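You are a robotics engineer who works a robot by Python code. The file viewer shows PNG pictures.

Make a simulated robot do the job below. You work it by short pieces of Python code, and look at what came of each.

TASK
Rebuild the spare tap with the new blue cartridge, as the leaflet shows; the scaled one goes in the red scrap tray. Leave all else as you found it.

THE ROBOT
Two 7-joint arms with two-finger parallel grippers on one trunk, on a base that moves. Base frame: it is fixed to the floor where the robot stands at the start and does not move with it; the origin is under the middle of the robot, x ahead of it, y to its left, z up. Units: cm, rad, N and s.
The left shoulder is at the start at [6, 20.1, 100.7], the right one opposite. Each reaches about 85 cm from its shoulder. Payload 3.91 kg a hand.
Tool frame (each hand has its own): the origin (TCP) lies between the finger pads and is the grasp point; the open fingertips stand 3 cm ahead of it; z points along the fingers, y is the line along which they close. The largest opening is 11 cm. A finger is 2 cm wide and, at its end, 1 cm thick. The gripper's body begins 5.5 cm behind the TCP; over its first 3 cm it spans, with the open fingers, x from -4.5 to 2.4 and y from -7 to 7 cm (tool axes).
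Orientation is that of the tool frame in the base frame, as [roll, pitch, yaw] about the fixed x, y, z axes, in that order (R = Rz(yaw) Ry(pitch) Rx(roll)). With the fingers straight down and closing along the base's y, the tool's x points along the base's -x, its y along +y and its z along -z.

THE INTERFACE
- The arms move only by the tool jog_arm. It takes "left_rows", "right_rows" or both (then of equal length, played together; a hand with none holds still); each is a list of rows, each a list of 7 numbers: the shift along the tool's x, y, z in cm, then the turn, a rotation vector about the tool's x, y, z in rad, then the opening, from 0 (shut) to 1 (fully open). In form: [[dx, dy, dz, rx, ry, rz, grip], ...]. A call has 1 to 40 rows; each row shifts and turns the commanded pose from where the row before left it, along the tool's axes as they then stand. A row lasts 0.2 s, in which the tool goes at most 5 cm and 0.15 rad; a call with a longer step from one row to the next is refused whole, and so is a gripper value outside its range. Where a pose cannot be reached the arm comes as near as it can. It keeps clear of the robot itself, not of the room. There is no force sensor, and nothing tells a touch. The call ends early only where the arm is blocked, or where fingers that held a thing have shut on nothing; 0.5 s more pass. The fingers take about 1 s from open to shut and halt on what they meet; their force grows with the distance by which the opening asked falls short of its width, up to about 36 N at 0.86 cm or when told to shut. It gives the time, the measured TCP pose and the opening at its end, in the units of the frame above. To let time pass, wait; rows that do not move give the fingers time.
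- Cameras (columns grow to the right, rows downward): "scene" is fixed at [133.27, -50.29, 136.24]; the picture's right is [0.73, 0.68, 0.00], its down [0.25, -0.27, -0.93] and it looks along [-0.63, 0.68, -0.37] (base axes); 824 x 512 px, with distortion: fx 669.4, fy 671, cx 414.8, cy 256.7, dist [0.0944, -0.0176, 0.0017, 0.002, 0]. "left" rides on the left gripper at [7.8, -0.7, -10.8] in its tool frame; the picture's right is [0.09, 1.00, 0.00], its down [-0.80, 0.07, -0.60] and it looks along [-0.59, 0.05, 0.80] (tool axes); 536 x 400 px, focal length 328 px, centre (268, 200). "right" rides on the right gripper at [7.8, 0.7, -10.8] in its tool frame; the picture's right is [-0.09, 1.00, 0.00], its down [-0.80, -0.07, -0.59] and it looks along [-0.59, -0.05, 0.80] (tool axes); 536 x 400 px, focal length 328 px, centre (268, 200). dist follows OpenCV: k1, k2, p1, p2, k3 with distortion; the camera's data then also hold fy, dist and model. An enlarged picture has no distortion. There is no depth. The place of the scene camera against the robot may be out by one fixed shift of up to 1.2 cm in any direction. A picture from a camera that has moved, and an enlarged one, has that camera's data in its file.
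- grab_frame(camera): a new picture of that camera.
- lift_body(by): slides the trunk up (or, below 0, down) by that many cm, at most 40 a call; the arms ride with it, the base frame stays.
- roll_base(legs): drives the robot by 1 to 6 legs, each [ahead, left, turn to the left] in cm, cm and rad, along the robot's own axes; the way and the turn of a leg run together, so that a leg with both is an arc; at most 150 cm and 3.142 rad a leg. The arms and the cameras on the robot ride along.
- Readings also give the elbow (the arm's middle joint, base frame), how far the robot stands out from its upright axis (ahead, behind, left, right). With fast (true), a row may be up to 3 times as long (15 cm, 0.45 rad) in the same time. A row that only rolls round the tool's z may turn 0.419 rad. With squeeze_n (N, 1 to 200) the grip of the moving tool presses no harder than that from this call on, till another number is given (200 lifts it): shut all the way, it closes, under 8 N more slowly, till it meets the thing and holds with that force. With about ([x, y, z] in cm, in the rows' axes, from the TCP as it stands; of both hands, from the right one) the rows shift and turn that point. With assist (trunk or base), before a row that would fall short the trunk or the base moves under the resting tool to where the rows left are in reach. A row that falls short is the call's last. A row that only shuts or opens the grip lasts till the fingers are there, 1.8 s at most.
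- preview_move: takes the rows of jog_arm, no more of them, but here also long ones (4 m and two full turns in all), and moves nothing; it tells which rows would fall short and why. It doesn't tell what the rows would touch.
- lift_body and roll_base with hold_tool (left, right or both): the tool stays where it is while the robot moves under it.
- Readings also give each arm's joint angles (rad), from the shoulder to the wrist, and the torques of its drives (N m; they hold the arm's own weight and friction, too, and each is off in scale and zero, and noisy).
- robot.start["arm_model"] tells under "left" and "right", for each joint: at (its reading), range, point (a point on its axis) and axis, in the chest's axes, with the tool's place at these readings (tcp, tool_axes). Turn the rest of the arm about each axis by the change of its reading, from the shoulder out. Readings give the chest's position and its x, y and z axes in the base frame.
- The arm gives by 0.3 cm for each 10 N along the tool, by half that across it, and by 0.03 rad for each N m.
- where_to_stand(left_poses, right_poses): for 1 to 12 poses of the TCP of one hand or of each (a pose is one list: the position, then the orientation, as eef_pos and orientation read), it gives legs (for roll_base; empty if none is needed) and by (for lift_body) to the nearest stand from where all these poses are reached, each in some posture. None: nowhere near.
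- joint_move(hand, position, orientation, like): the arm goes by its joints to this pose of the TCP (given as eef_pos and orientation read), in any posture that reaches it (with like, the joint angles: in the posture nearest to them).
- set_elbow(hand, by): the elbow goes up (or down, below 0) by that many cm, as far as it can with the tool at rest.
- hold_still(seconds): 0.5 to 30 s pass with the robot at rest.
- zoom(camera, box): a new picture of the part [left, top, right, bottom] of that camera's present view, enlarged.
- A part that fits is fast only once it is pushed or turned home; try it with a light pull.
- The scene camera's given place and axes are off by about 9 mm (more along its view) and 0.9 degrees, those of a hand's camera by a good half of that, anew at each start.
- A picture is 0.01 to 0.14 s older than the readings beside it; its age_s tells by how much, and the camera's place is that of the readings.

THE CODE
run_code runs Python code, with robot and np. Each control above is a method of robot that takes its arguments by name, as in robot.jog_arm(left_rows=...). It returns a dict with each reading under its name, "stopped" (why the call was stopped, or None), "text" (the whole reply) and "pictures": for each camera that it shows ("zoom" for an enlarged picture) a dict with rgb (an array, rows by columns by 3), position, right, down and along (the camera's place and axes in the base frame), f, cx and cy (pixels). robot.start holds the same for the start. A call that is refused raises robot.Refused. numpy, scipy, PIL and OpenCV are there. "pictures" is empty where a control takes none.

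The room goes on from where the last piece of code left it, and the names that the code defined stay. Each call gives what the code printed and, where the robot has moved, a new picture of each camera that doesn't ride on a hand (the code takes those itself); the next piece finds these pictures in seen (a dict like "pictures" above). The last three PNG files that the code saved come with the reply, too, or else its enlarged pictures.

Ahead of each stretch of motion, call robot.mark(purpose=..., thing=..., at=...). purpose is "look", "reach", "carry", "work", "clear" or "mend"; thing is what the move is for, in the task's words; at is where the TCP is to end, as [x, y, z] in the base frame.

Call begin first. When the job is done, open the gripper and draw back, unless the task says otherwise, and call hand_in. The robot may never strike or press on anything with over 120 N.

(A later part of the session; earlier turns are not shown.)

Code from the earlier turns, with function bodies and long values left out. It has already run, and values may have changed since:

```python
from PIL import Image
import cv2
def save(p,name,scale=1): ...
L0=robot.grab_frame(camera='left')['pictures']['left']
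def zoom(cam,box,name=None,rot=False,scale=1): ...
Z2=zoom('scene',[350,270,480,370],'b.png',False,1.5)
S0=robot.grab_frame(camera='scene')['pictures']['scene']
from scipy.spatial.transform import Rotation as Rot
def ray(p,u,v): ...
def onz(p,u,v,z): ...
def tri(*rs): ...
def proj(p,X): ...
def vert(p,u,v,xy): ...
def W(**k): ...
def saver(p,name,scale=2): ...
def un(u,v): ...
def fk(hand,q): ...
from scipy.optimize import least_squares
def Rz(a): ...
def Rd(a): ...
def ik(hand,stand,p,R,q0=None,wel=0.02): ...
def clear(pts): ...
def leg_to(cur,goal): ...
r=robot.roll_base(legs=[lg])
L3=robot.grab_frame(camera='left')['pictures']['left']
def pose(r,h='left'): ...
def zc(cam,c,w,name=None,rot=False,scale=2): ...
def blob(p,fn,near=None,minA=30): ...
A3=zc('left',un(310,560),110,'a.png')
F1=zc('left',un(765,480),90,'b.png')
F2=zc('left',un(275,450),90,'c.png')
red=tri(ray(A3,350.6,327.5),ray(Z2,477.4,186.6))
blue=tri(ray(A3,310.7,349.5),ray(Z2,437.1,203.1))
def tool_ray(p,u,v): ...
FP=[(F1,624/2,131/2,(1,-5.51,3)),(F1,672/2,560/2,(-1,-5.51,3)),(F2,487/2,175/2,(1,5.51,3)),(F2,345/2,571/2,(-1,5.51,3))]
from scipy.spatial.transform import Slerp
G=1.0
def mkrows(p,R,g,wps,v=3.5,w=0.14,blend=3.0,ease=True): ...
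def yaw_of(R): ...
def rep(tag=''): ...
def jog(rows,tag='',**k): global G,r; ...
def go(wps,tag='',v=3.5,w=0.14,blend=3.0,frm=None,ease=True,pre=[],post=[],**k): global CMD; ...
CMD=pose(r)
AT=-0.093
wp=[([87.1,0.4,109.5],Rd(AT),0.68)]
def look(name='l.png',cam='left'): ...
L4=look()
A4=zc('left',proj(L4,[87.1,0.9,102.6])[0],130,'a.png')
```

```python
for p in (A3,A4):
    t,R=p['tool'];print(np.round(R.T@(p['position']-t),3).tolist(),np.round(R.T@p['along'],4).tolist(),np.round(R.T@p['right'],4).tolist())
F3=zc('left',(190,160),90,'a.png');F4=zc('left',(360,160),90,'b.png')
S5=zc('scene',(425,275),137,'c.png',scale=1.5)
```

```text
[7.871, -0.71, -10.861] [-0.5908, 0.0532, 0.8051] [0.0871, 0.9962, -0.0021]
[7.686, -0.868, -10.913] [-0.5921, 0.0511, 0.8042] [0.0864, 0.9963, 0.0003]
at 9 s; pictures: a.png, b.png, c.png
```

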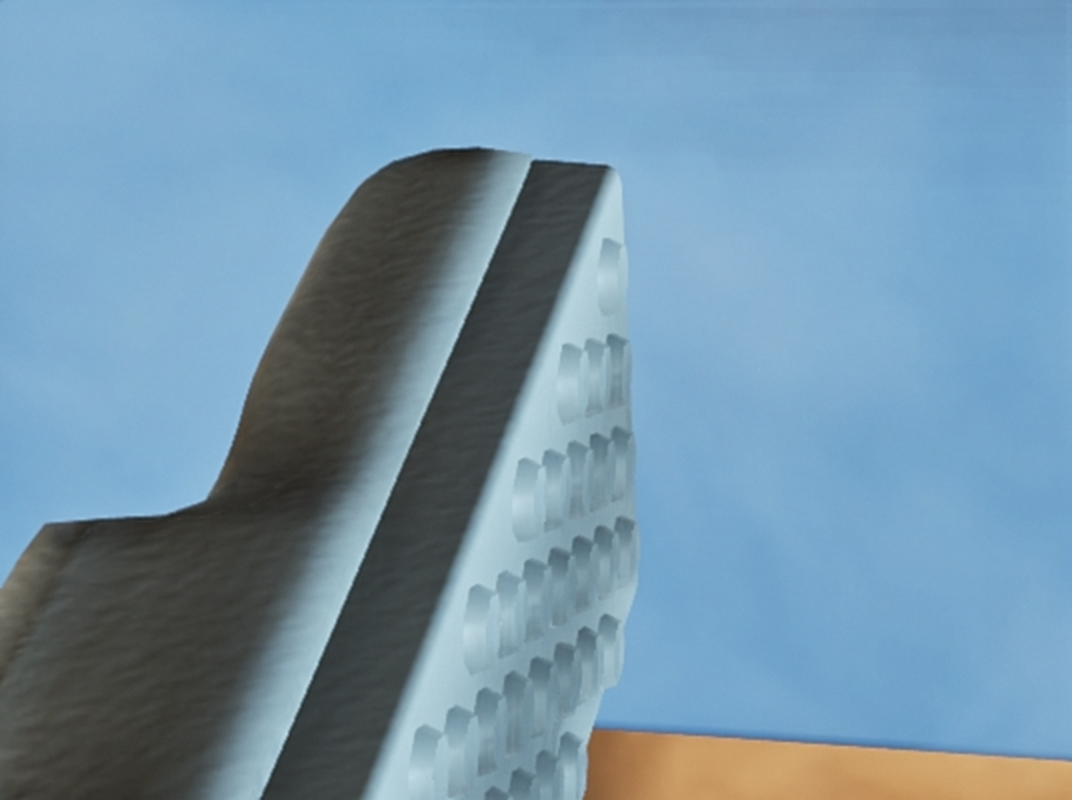

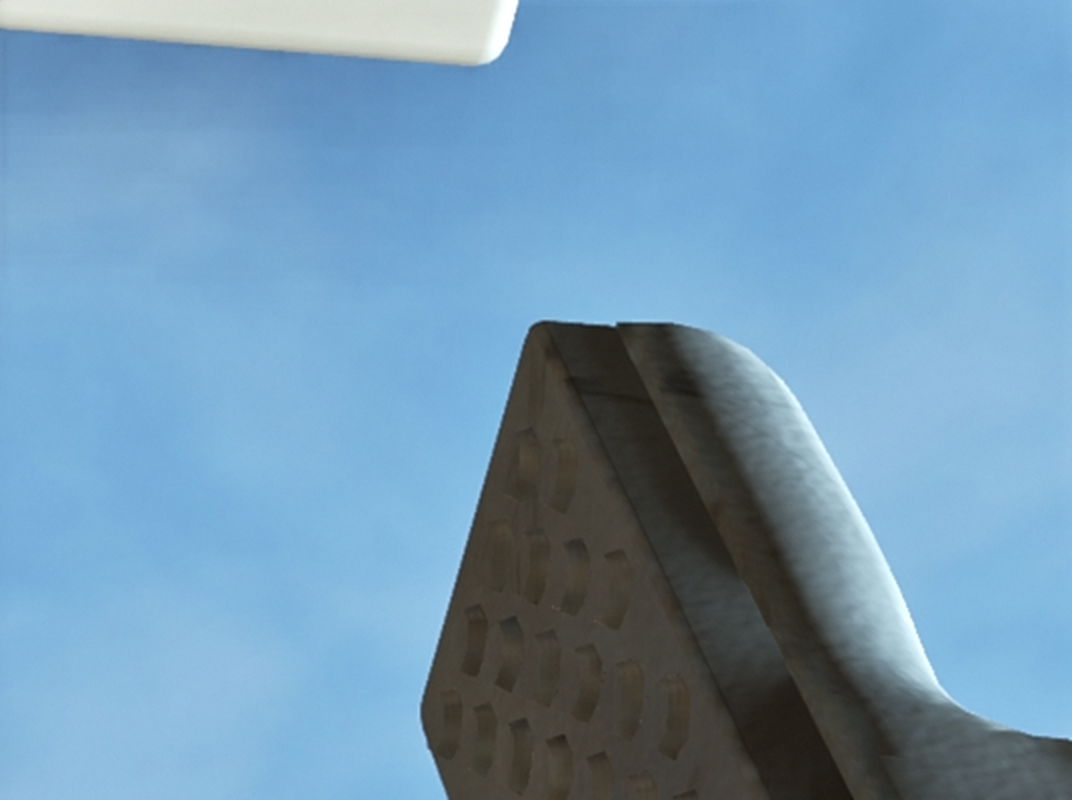

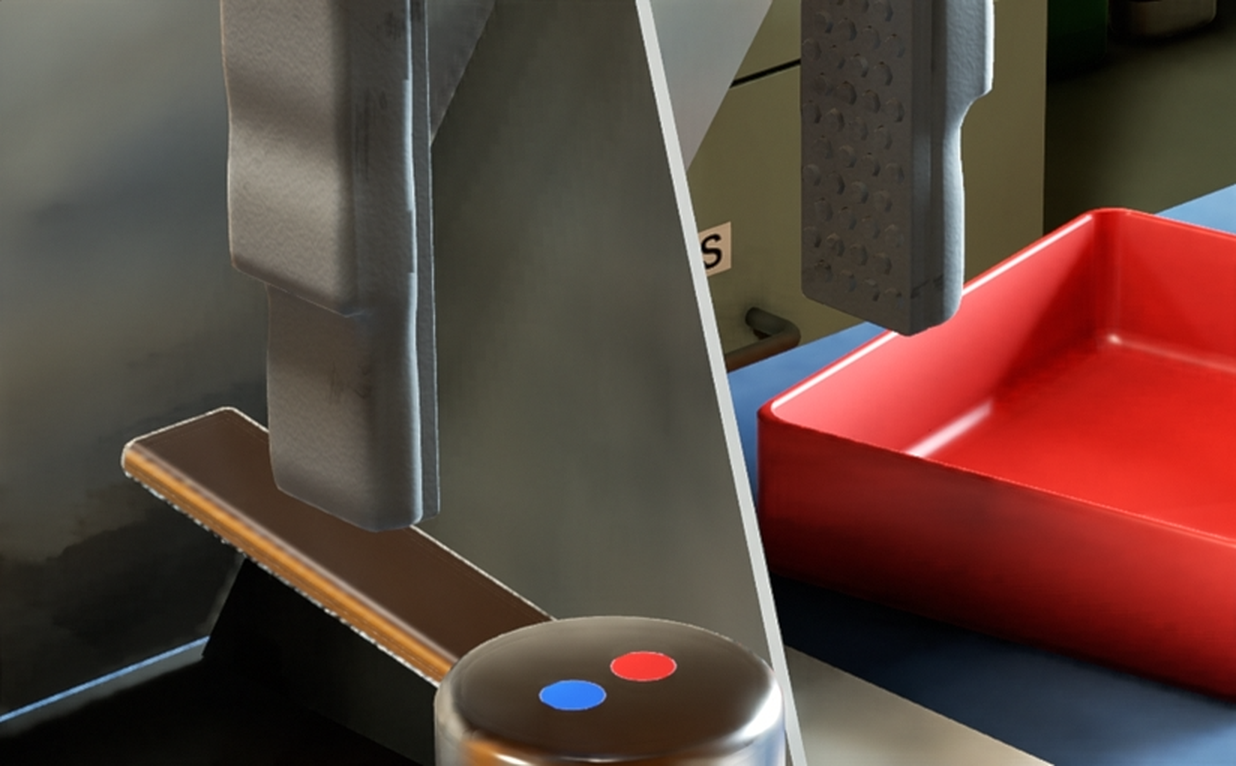

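```python
def nrm(p,u,v):
    o,d=ray(p,u,v); M=np.array([p['right'],p['down'],p['along']]).T; c=np.linalg.solve(M,d); return c[:2]/c[2]
def orth(M):
    U,_,Vt=np.linalg.svd(M);return U@Vt
MC_R=orth(np.array([[0.0872,0.9962,0],[-0.801,0.0701,-0.595],[-0.5927,0.0519,0.8037]]).T);MC_t=np.array([7.77,-0.68,-10.83])
SC_R=orth(np.array([S0['right'],S0['down'],S0['along']]).T);SC_t=np.array(S0['position'],float)
def tool_from_cam(p):
    Rc=orth(np.array([p['right'],p['down'],p['along']]).T);R=Rc@MC_R.T;return np.array(p['position'])-R@MC_t,R
def station(p,t=None):
    t1,R1=tool_from_cam(p);t2,R2=p['tool'] if t is None else t
    return (t1+t2)/2,orth(R1+R2)
ST={'0':station(L0,pose(robot.start)),'3':station(A3),'4':station(A4)}
OBS=[]  # (cam, station, normalized xy, point, sigma)
def ob(p,st,u,v,pt,sig,cam=None):
    OBS.append((cam or ('scene' if np.allclose(p['position'],SC_t) else 'left'),st,nrm(p,u,v),pt,sig))
s=0.0006
for p,u,v,X in FP: ob(p,'3',u-.25,v-.25,np.array(X,float),0.001)
ob(F3,'4',622/2,165/2,np.array([1,-3.78,3.]),0.0015);ob(F4,'4',532/2,319/2,np.array([1,3.78,3.]),0.0015);ob(F4,'4',418/2,718/2,np.array([-1,3.78,3.]),0.0015)
ob(S5,'4',440/1.5,516/1.5,np.array([-1,-3.78,3.]),s);ob(S5,'4',801/1.5,296/1.5,np.array([1,3.78,3.]),s);ob(S5,'4',910/1.5,337/1.5,np.array([-1,3.78,3.]),s)
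ob(A3,'3',350.6,327.5,'red',s);ob(A3,'3',310.7,349.5,'blue',s)
ob(A4,'4',617/2,390/2,'red',s);ob(A4,'4',449/2,376/2,'blue',s)
ob(S5,None,643/1.5,666/1.5,'red',3e-4);ob(S5,None,572/1.5,695/1.5,'blue',3e-4)
for n,uvL,uvS in [('pFR',(399,474),(802,988)),('pNR',(500,621),(613,835)),('pFL',(201,587),(1046,832)),('lTR',(623,565),(452,455)),('t2',None,None)]:
    if uvL: ob(L3,'3',*un(*uvL),n,0.003);ob(S0,None,uvS[0]/2,uvS[1]/2,n,0.002)
ob(L4,'4',349/2,235/2,'pFR',0.003);ob(L4,'4',715/2,263/2,'pFL',0.003)
for n,uvL,uvS in [('tc',(12.5,35.5),(156.5,380)),('lBR',(51.5,68.5),(198,375)),('tr1',(441,153.5),(479,255)),('tr3',(345,216),(498,294))]:
    ob(L0,'0',*uvL,n,0.005);ob(S0,None,*uvS,n,0.003)
PT={}
def bundle(verbose=True):
    global HC,SCc,STc
    names=sorted({o[3] for o in OBS if isinstance(o[3],str)});sts=sorted(ST)
    def cams(x):
        hc=(MC_t+x[0:3],Rot.from_rotvec(x[3:6]).as_matrix()@MC_R);sc=(SC_t+x[6:9],Rot.from_rotvec(x[9:12]).as_matrix()@SC_R)
        st={k:(ST[k][0]+x[12+6*i:15+6*i],Rot.from_rotvec(x[15+6*i:18+6*i]).as_matrix()@ST[k][1]) for i,k in enumerate(sts)}
        return hc,sc,st
    n0=12+6*len(sts)
    def cp(o,hc,sc,st):
        if o[0]=='scene': return sc
        t,R=st[o[1]];return t+R@hc[0],R@hc[1]
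    x0=np.zeros(n0+3*len(names));c0=cams(x0)
    for i,n in enumerate(names):
        rs=[]
        for o in OBS:
            if isinstance(o[3],str) and o[3]==n:
                t,R=cp(o,*c0);d=R@np.r_[o[2],1];rs.append((t,d/np.linalg.norm(d)))
        x0[n0+3*i:n0+3*i+3]=tri(*rs)[0]
    def res(x):
        hc,sc,st=cams(x);out=[x[0:3]/0.3,x[3:6]/0.006,x[6:9]/0.9,x[9:12]/0.01]
        for i,k in enumerate(sts):
            f=5 if k=='0' else 1
            out+= [x[12+6*i:15+6*i]/(0.05*f),x[15+6*i:18+6*i]/(0.0015*f)]
        for o in OBS:
            if isinstance(o[3],str): i=names.index(o[3]);X=x[n0+3*i:n0+3*i+3]
            else: X=st[o[1]][0]+st[o[1]][1]@o[3]
            t,R=cp(o,hc,sc,st);c=R.T@(X-t);out.append((c[:2]/c[2]-o[2])/o[4])
        return np.concatenate(out)
    s=least_squares(res,x0,x_scale='jac');HC,SCc,STc=cams(s.x)
    sd=np.sqrt(np.diag(np.linalg.inv(s.jac.T@s.jac)))
    for i,n in enumerate(names):
        PT[n]=s.x[n0+3*i:n0+3*i+3]
        if verbose: print(n,PT[n],sd[n0+3*i:n0+3*i+3])
    print('hand',s.x[:3],np.degrees(s.x[3:6]),'scene',s.x[6:9],np.degrees(s.x[9:12]),'cost',s.cost)
    if verbose:
        print(np.round(s.fun[n0:],1))
        for i,k in enumerate(sts): print(k,s.x[12+6*i:15+6*i])
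bundle()
```

```text
blue [ 86.62  -0.07 102.51] [0.06 0.05 0.06]
lBR [51.5  -9.73 84.14] [0.42 0.35 0.42]
lTR [ 66.45 -11.06 110.41] [0.11 0.12 0.19]
pFL [94.42  9.75 87.21] [0.14 0.13 0.22]
pFR [92.75 -9.87 87.06] [0.14 0.12 0.2 ]
pNR [74.96 -8.23 87.07] [0.17 0.15 0.26]
red [ 86.73   1.11 102.52] [0.06 0.05 0.06]
tc [ 47.74 -13.93  83.71] [0.43 0.36 0.43]
tr1 [57.99 47.45 87.43] [0.4  0.52 0.54]
tr3 [71.38 35.7  87.34] [0.4  0.44 0.45]
hand [ 0.29 -0.51  0.02] [-0.09 -0.13 -0.06] scene [-0.58  1.16 -0.48] [-0.63  0.36  0.64] cost 21.769032671815467
[-0.6 -1.   0.3  1.7  1.3 -1.4 -0.1  1.8  2.2 -0.9 -1.6 -1.3 -2.2  1.
  1.4 -0.5 -1.1 -0.1 -0.5  0.9 -0.3  0.1  0.2 -0.3  0.1  0.  -0.2 -0.
 -0.   0.   0.2 -0.1  0.2  0.6 -0.5  0.1  0.4 -0.  -0.4  0.   0.2  0.2
  0.1 -0.   0.1 -0.  -0.1 -0.   0.4 -0.1 -0.1 -0.3 -0.1 -0.   0.2  0.1
  0.2  0.1 -0.3 -0.1 -0.  -0.   0.1 -0.  -0.1 -0.1  0.1 -0.1]
0 [-0.01 -0.01 -0.03]
3 [-0.    0.01 -0.01]
4 [ 0.   -0.01  0.01]
at 9 s; pictures: none, as the robot has not moved
```

```python
def fix(p,tool=None):
    q=dict(p)
    if np.allclose(p['position'],SC_t): t,R=SCc
    else:
        tt,Rt=tool if tool is not None else station(p); t,R=tt+Rt@HC[0],Rt@HC[1]
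    q['position']=t;q['right'],q['down'],q['along']=R.T;return q
def circ(c,rad,z,n=72):
    a=np.linspace(0,2*np.pi,n);return np.c_[c[0]+rad*np.cos(a),c[1]+rad*np.sin(a),np.full(n,z)]
def overlay(p,sets,name,scale=2):
    a=np.asarray(p['rgb']).astype(np.uint8);a=cv2.resize(a,None,fx=scale,fy=scale,interpolation=cv2.INTER_CUBIC)
    cols=[(0,255,0),(255,0,255),(255,255,0),(0,255,255),(255,0,0),(255,128,0)]
    for i,X in enumerate(sets):
        for u,v in proj(p,X):
            if abs(u)<5000 and abs(v)<5000: cv2.circle(a,(int(round((u+.5)*scale-.5)),int(round((v+.5)*scale-.5))),1,cols[i%6],-1)
    Image.fromarray(a).save(name)
AX=((PT['red']+PT['blue'])/2)[:2]
ZT=zc('scene',(425,335),150)
sets=[circ(AX,2.1,102.25),circ(AX,2.1,100.1),circ(AX,2.8,99.2),circ(AX,2.8,96.4),circ(AX,2.5,99.6)]
overlay(fix(ZT),sets,'a.png',1.5);overlay(fix(A4),sets,'b.png')
```

```text
at 9 s; pictures: a.png, b.png
```

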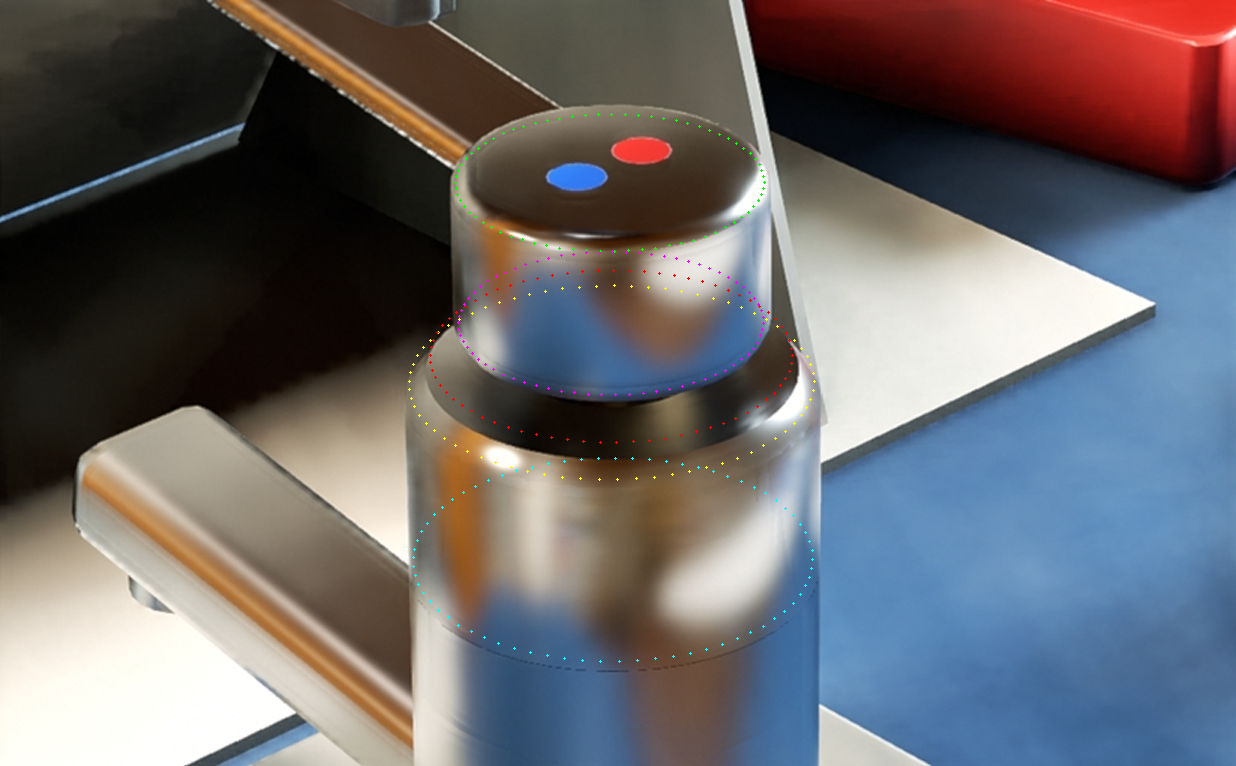

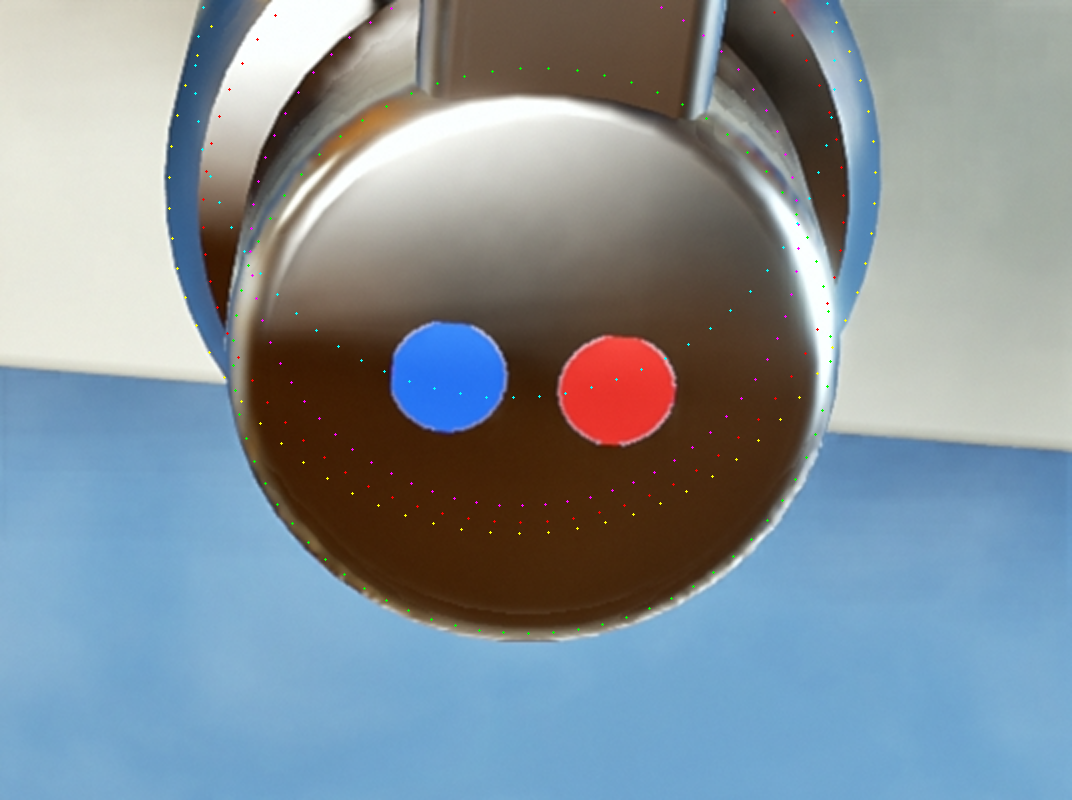

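```python
stand=(20.2,13.76,-0.8,112.1)
for p in ([97,16.5,87.2],[84.5,19,87.2],[93,25,87.2]):
    q,e,pts=ik('left',stand,np.array(p),Rd(AT)); print(p,q,round(e,2),'elbow',pts[3],'clear',round(clear(pts),1))
RT=Rd(AT)
def P3(xy,z): return np.array([xy[0],xy[1],z],float)
def grip(g): return [[0,0,0,0,0,0,g]]
ZL=103.3
robot.mark(purpose='reach',thing='lever',at=P3(AX,ZL).tolist())
go([(P3(AX,ZL),RT,0.58)],v=2.5,post=grip(0))
B5=zc('left',(280,165),200,'a.png')
S6=zc('scene',(425,325),150,'b.png',scale=1.5)
robot.mark(purpose='work',thing='lever',at=P3(AX,ZL+3).tolist())
go([(P3(AX,ZL+3),RT,0)],v=0.6)
S7=zc('scene',(425,315),150,'c.png',scale=1.5)
```

```text
[97, 16.5, 87.2] [ 0.54  1.03 -0.32  0.87 -0.    1.04  0.03] 0.02 elbow [ 70.28  19.75 123.52] clear 12.5
[84.5, 19, 87.2] [ 0.43  0.74 -0.4   1.56 -0.    0.66  0.01] 0.01 elbow [ 65.58  20.9  132.44] clear 11.2
[93, 25, 87.2] [ 0.65  0.86 -0.31  1.15 -0.    0.89 -0.12] 0.01 elbow [ 68.82  24.38 127.43] clear 13.5
 t 11.2 pos [ 86.51   0.52 103.19] a -0.096 zaxis [-0.0007, 0.0037] w 4.3 stopped None
   q [0.145, 0.695, -0.201, 1.171, -0.223, 1.189, 0.483] tau [-3.73, -13.69, 0.71, -6.35, -0.35, 0.39, 0.0] elb [61.95, 16.53, 135.58] chest [20.26, 13.71, 112.08]
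   rows 5 meas-cmd [-0.17 -0.   -0.11]
 t 13.9 pos [ 86.5    0.62 106.35] a -0.094 zaxis [-0.0046, 0.004] w 4.3 stopped None
   q [0.126, 0.66, -0.202, 1.133, -0.223, 1.269, 0.483] tau [-5.14, -13.65, 1.36, -7.26, -0.1, 0.14, 0.05] elb [61.53, 16.73, 136.19] chest [20.25, 13.75, 112.08]
   rows 7 meas-cmd [-0.18  0.1   0.05]
at 14 s; pictures: scene, a.png, b.png, c.png
```

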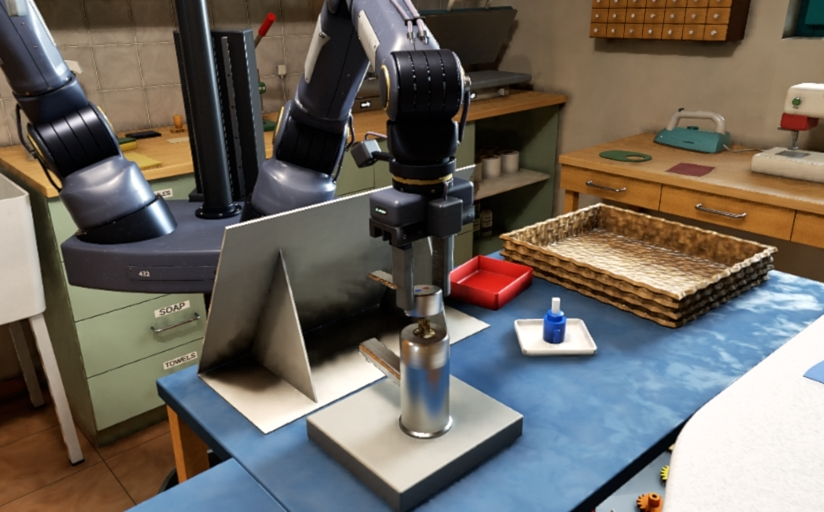

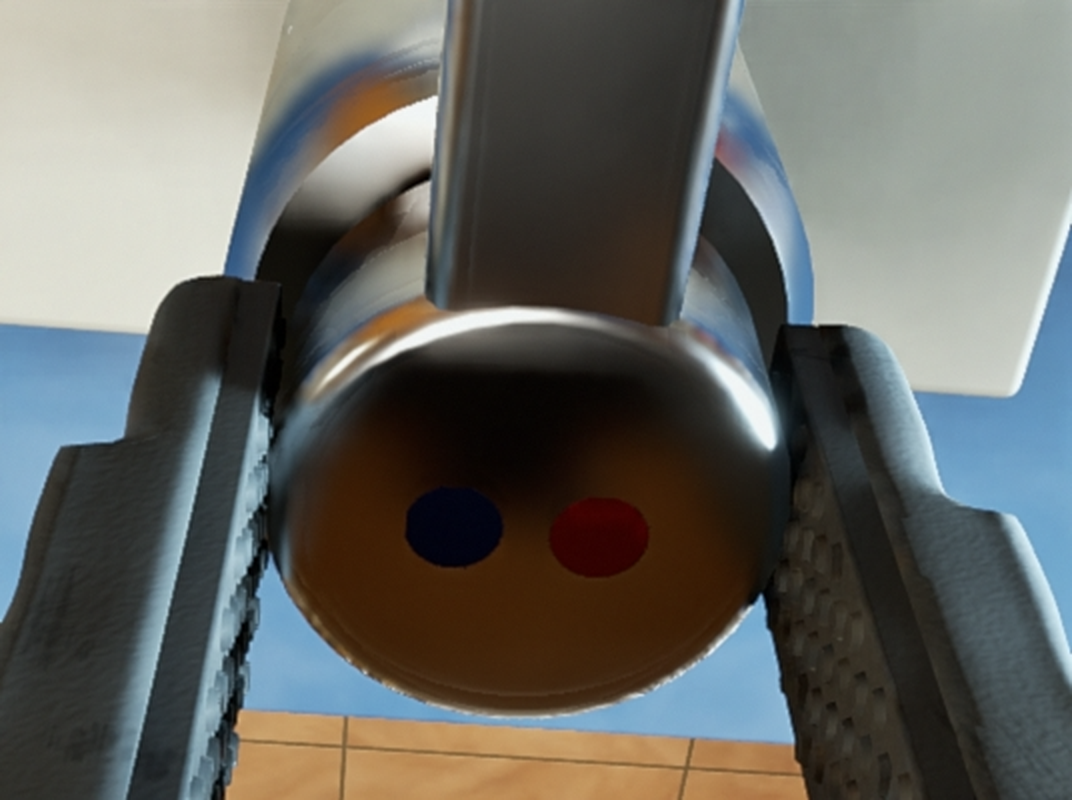

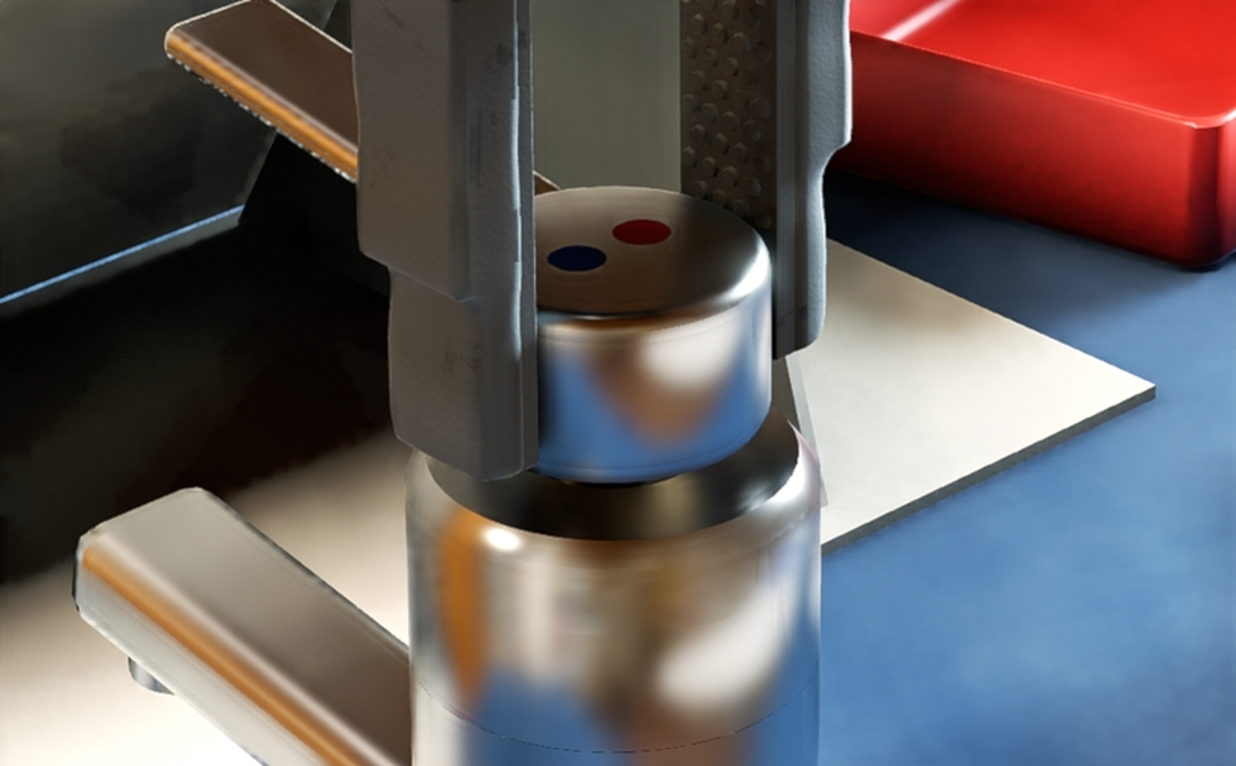

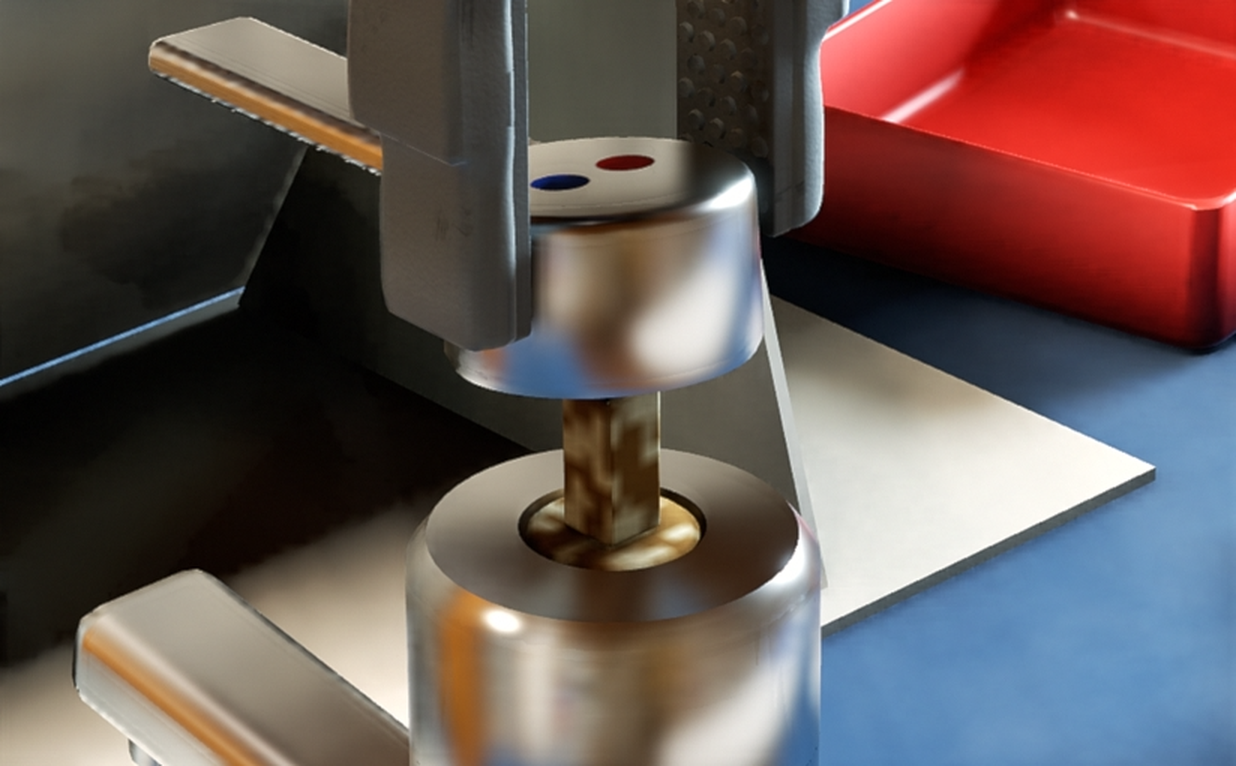

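```python
B6=zc('left',(280,165),200,'a.png')
L6=look('l.png')
print(blob(B6,lambda R,G,B:(R>50)&(R>4*G)&(R>4*B),minA=300),blob(B6,lambda R,G,B:(B>35)&(B>3*R)&(B>2*G),minA=300))
print(blob(B5,lambda R,G,B:(R>50)&(R>4*G)&(R>4*B),minA=300),blob(B5,lambda R,G,B:(B>35)&(B>3*R)&(B>2*G),minA=300))
print(tool_from_cam(B5)[0],tool_from_cam(B6)[0],tool_from_cam(A4)[0])
print(tri(ray(fix(B5),599/2,537/2),ray(fix(S6),641/1.5,232/1.5)))
S8=zc('scene',(425,315),150,'c.png',scale=1.5)
```

```text
[([299.7, 222.2], [277, 202, 46, 43, 1522])] [([232.1, 209.4], [209, 198, 45, 27, 682])]
[([300.6, 259.6], [277, 249, 47, 27, 670])] []
[ 86.61   0.61 103.36] [ 86.5    0.67 106.45] [ 87.14   0.34 109.5 ]
(array([ 86.63,   1.17, 102.43]), [0.04, 0.04])
at 14 s; pictures: a.png, l.png, c.png
```

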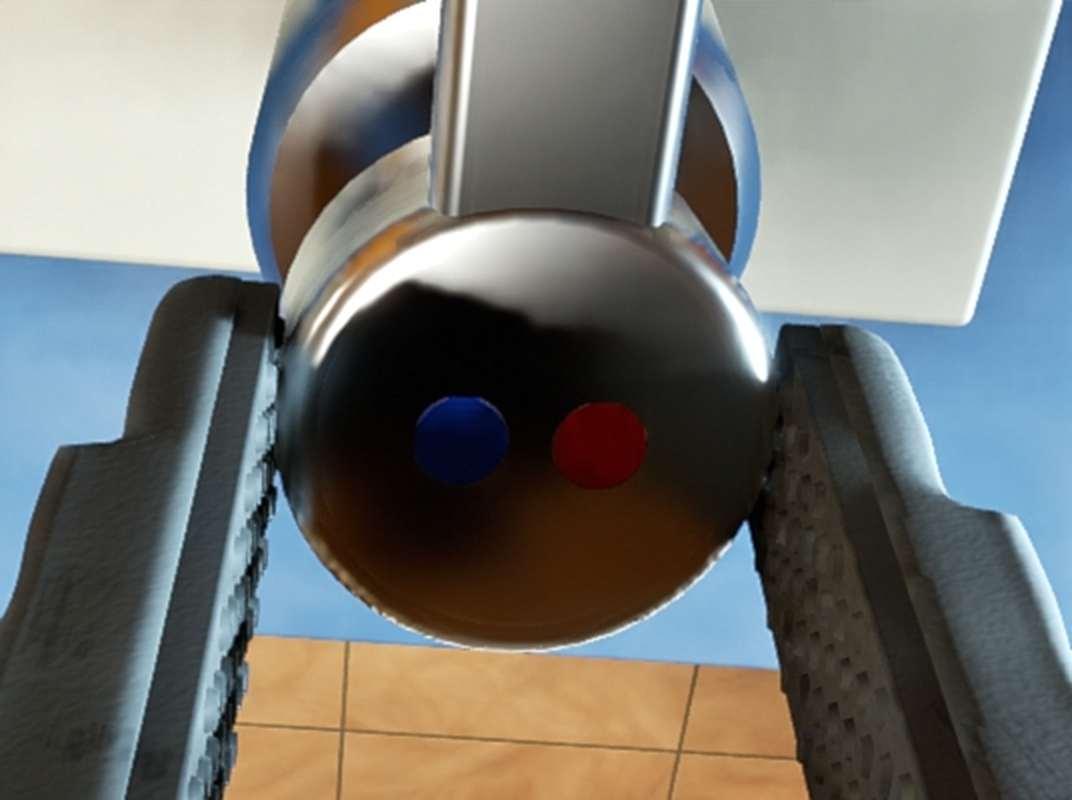

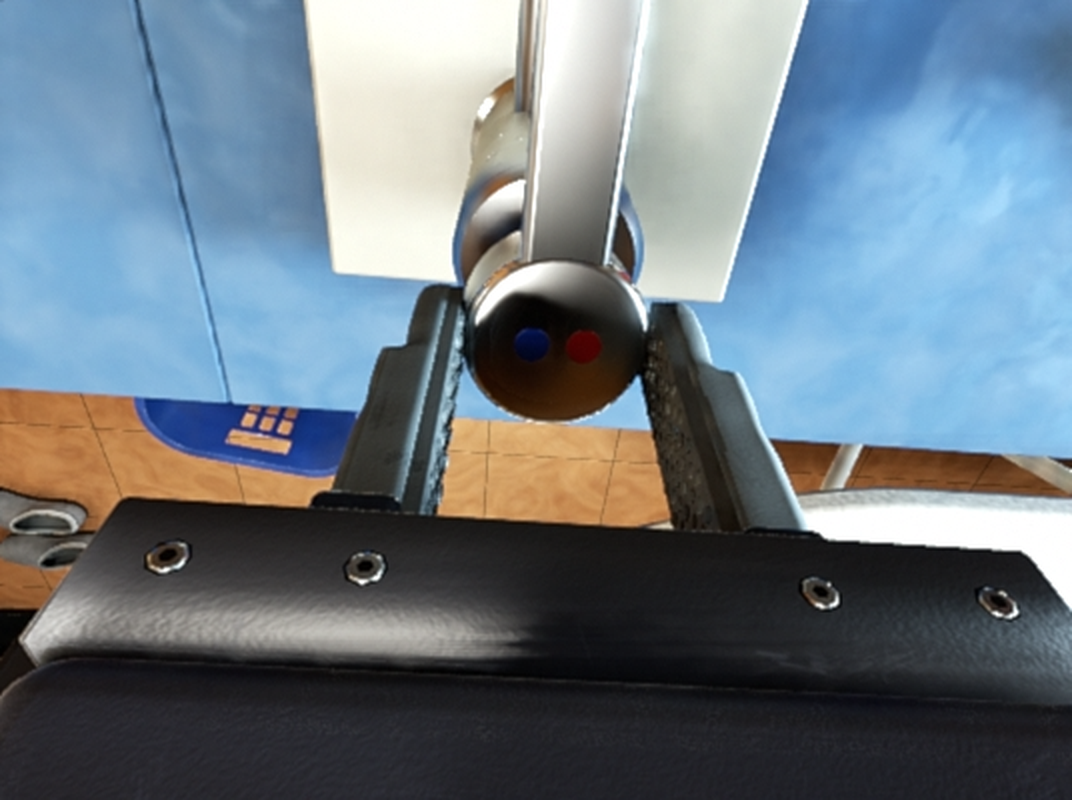

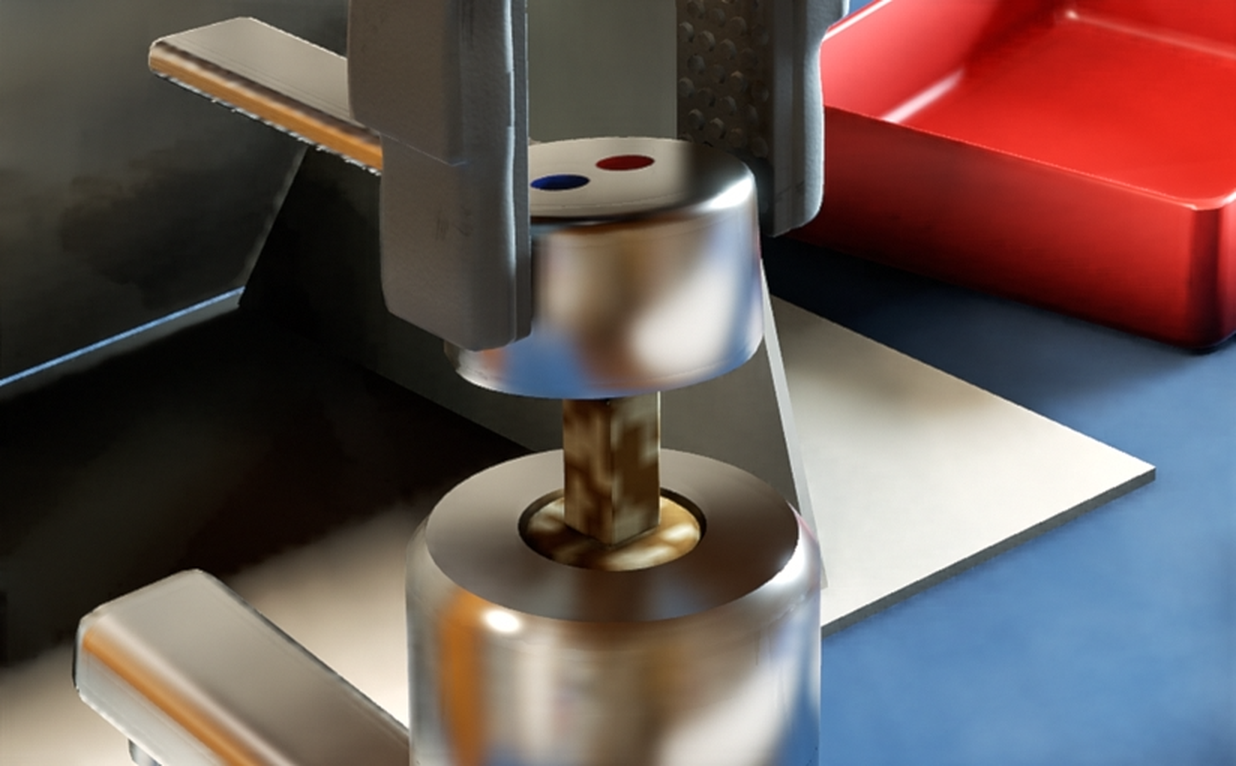

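```python
ST['5']=station(B5);ST['6']=station(B6)
ob(B5,'5',599/2,537/2,'red',s);ob(B5,'5',454/2,527/2,'blue',s)
ob(B6,'6',599.5/2,445/2,'red6',s);ob(B6,'6',461/2,440/2,'blue6',s)
ob(S7,None,625/1.5,162/1.5,'red6',3e-4);ob(S7,None,560/1.5,182/1.5,'blue6',3e-4)
ob(A3,'3',348/2,250/2,'tipR',0.002);ob(Z2,None,274/1.5,95/1.5,'tipR',0.001);ob(A3,'3',482/2,170/2,'tipL',0.002);ob(Z2,None,363/1.5,58/1.5,'tipL',0.001)
ob(S6,'5',539/1.5,465/1.5,np.array([-1,-2.15,3.]),s);ob(S7,'6',532/1.5,335/1.5,np.array([-1,-2.15,3.]),s)
bundle(False)
for k in ('red','blue','red6','blue6','tipR','tipL','pFL','pFR','pNR'): print(k,PT[k])
c0=(PT['red']+PT['blue'])/2;c6=(PT['red6']+PT['blue6'])/2
def res(x):
    R=Rot.from_rotvec(x).as_matrix()
    d=proj(fix(S6),[PT['tipR'],PT['tipL']])-np.array([[166,36],[252,-2]])/1.5
    return np.r_[((proj(fix(S7),[c6+R@(PT['tipR']-c0),c6+R@(PT['tipL']-c0)])-d)-np.array([[150,48],[246,17]])/1.5).ravel(),60*(R@(PT['red']-PT['blue'])-(PT['red6']-PT['blue6']))]
f=least_squares(res,np.zeros(3));print(np.degrees(f.x),f.fun)
Rl=Rot.from_rotvec(f.x).as_matrix()
def tc(c,R,rad,z): return c+circ((0,0),rad,z)@R.T
overlay(fix(S7),[tc(c6,Rl,2.15,-0.3),tc(c6,Rl,2.15,-2.5),circ(c0,2.5,99.35),circ(c0,1.25,99.35)],'a.png',1.5)
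ZP=zc('scene',(470,420),220)
def seg(a,b,n=40): return np.linspace(a,b,n)
fl,fr=PT['pFL'],PT['pFR']
overlay(fix(ZP),[seg(P3(fl,87.1),P3(fr,87.05)),seg(P3(fl,84),P3(fr,84)),circ(c0,3.2,87.05)],'b.png',1.5)
```

```text
hand [ 0.25 -0.49 -0.01] [-0.04  0.04 -0.03] scene [-0.68  1.34 -0.58] [-0.67  0.39  0.68] cost 26.130753011656555
red [ 86.66   1.13 102.48]
blue [ 86.55  -0.04 102.48]
red6 [ 86.26   1.27 104.58]
blue6 [ 86.15   0.1  104.65]
tipR [ 78.02   0.44 103.11]
tipL [ 78.17   2.25 103.2 ]
pFL [94.3   9.77 87.17]
pFR [92.62 -9.83 87.04]
pNR [74.86 -8.17 87.04]
[-4.24 -8.06 -0.42] [ 3.13 -0.39 -3.    0.35  1.13  0.03  0.23]
at 14 s; pictures: a.png, b.png
```

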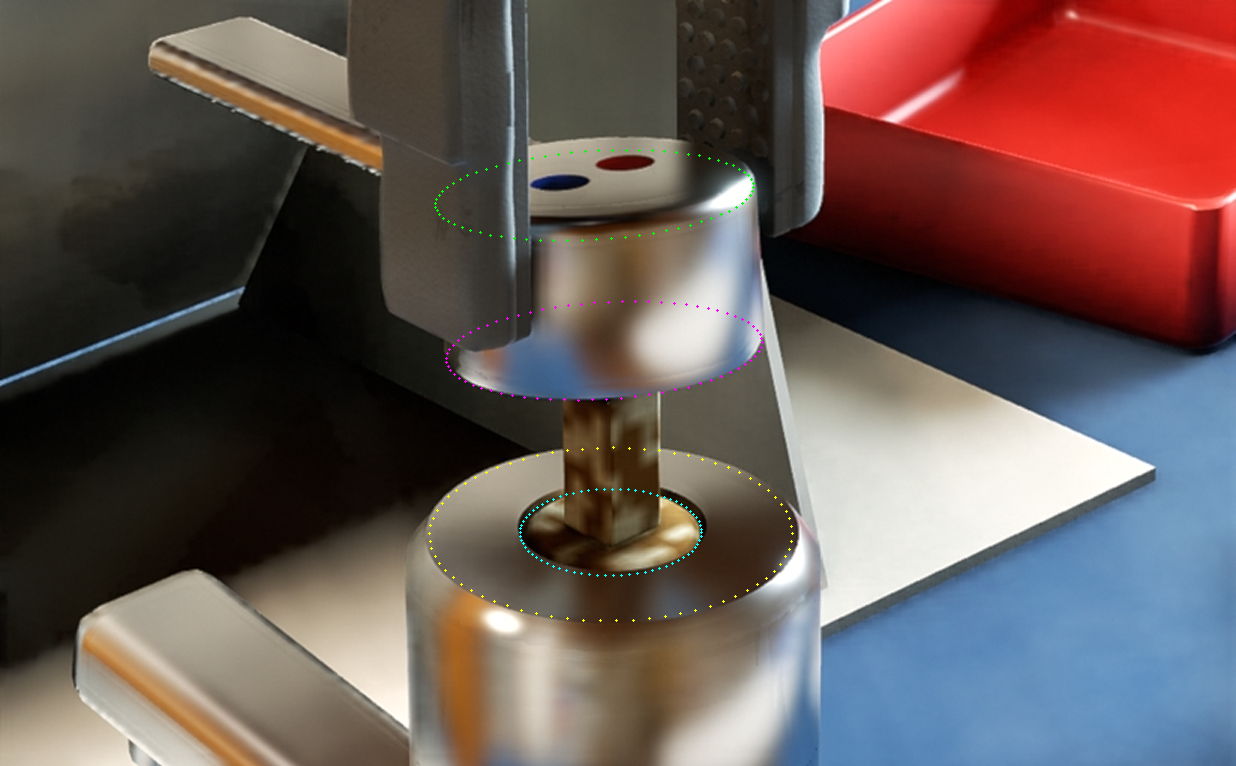

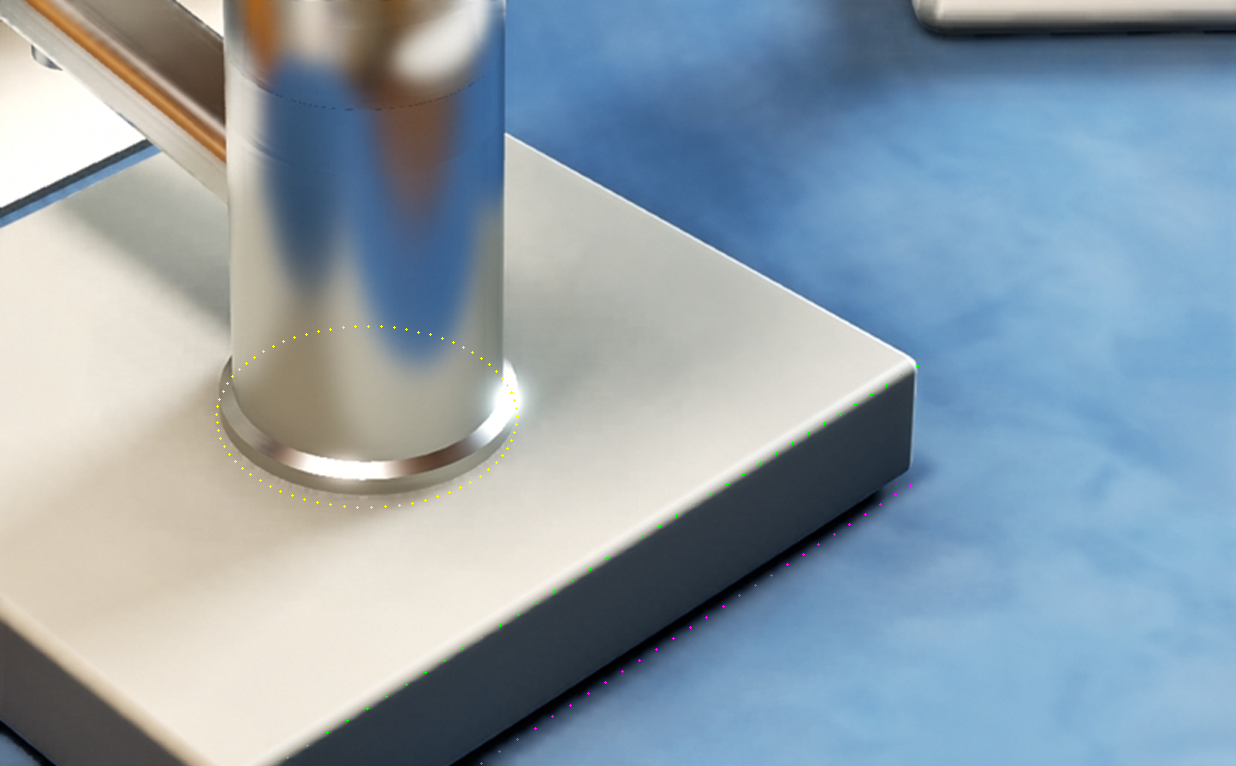

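```python
E1=zc('scene',(262,470),137,'a.png',scale=1.5)
E2=zc('scene',(630,465),150,'b.png',scale=1.5)
E3=zc('left',(100,140),200,'c.png')
```

```text
at 14 s; pictures: a.png, b.png, c.png
```

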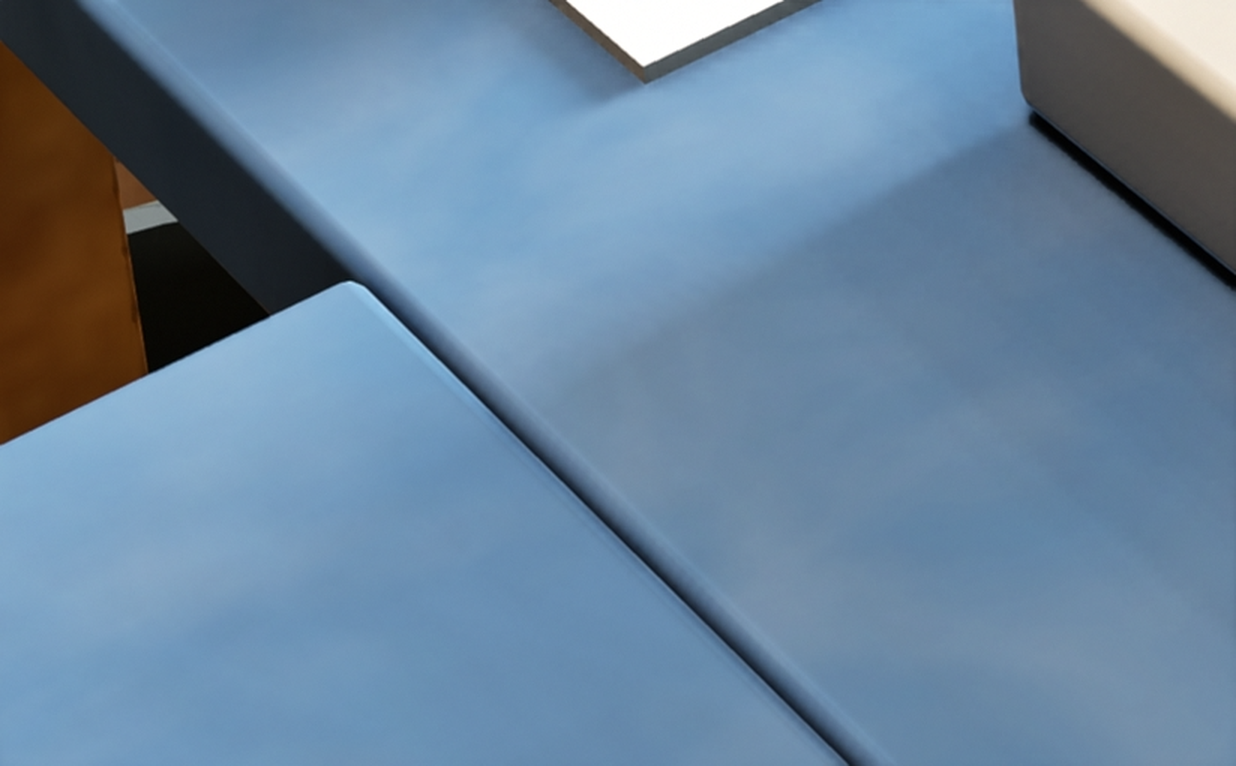

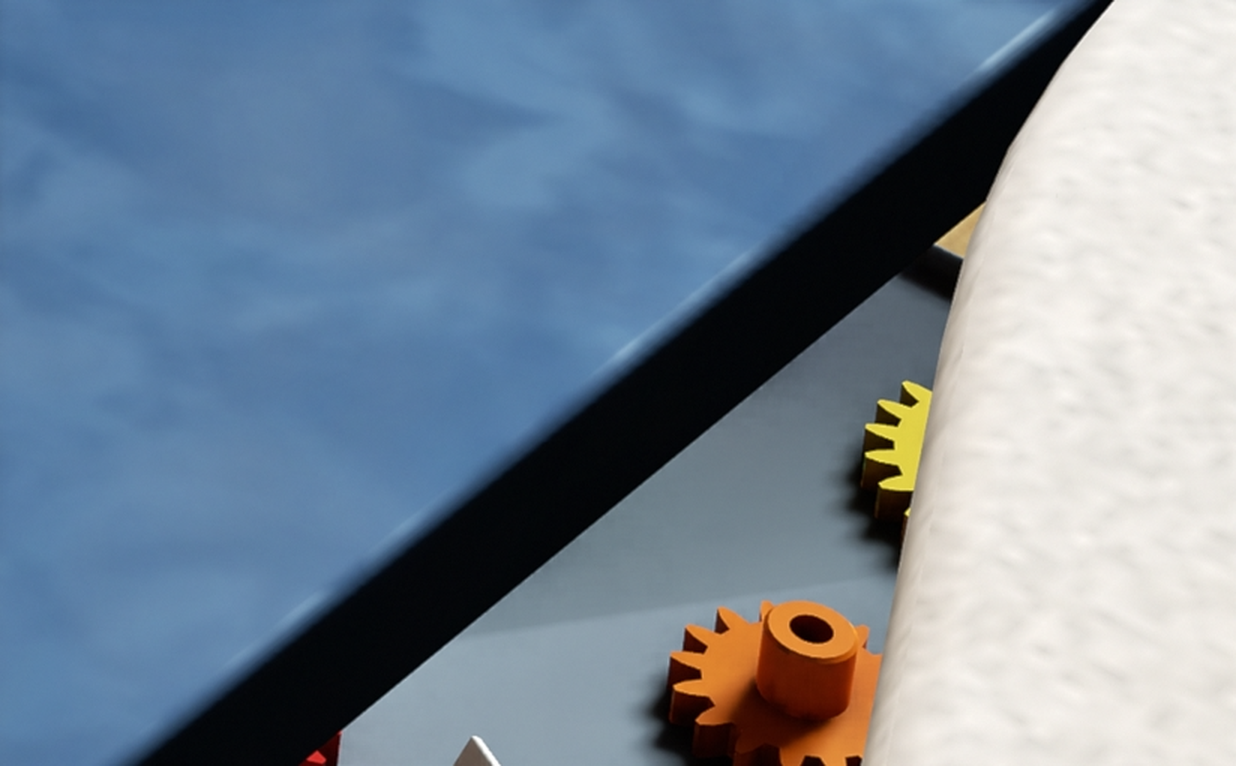

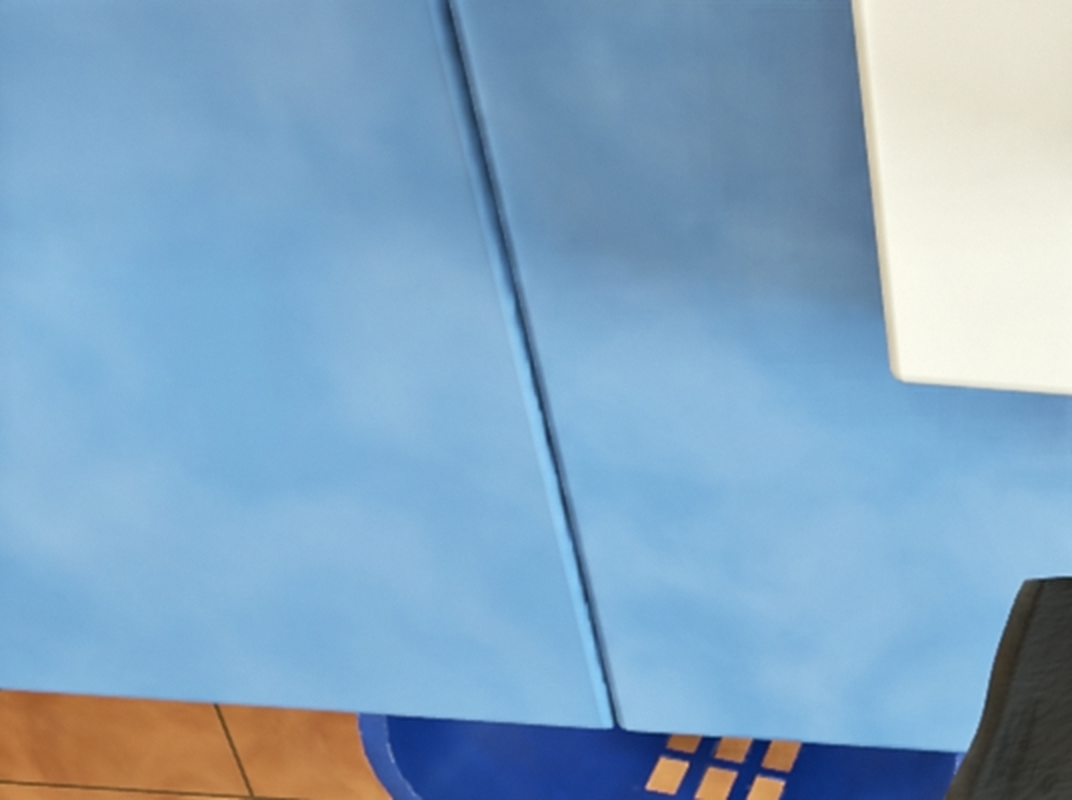

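```python
def plane_hit(p,a,b,q,c):
    o,d1=ray(p,*a);_,d2=ray(p,*b);n=np.cross(d1,d2);o2,d=ray(q,*c);return o2+d*np.dot(o-o2,n)/np.dot(d,n)
for c in [(447/2,0),(613/2,722/2)]: print(plane_hit(fix(E1),(368/1.5,289/1.5),(849/1.5,765/1.5),fix(E3),c))
for c in [(140/1.5,752/1.5),(1075/1.5,4/1.5)]: print(plane_hit(fix(L6),(0,388/2),(1071/2,458/2),fix(E2),c))
print(vert(fix(E1),1030/1.5,122/1.5,PT['pNR'][:2]),vert(fix(E1),1023/1.5,102/1.5,PT['pNR'][:2]))
```

```text
[ 86.58 -17.57  83.96]
[102.58 -19.04  84.15]
[104.95   3.26  84.04]
[107.04  27.04  84.17]
[74.9  -8.11 83.86] [74.86 -8.17 84.2 ]
at 14 s; pictures: none, as the robot has not moved
```

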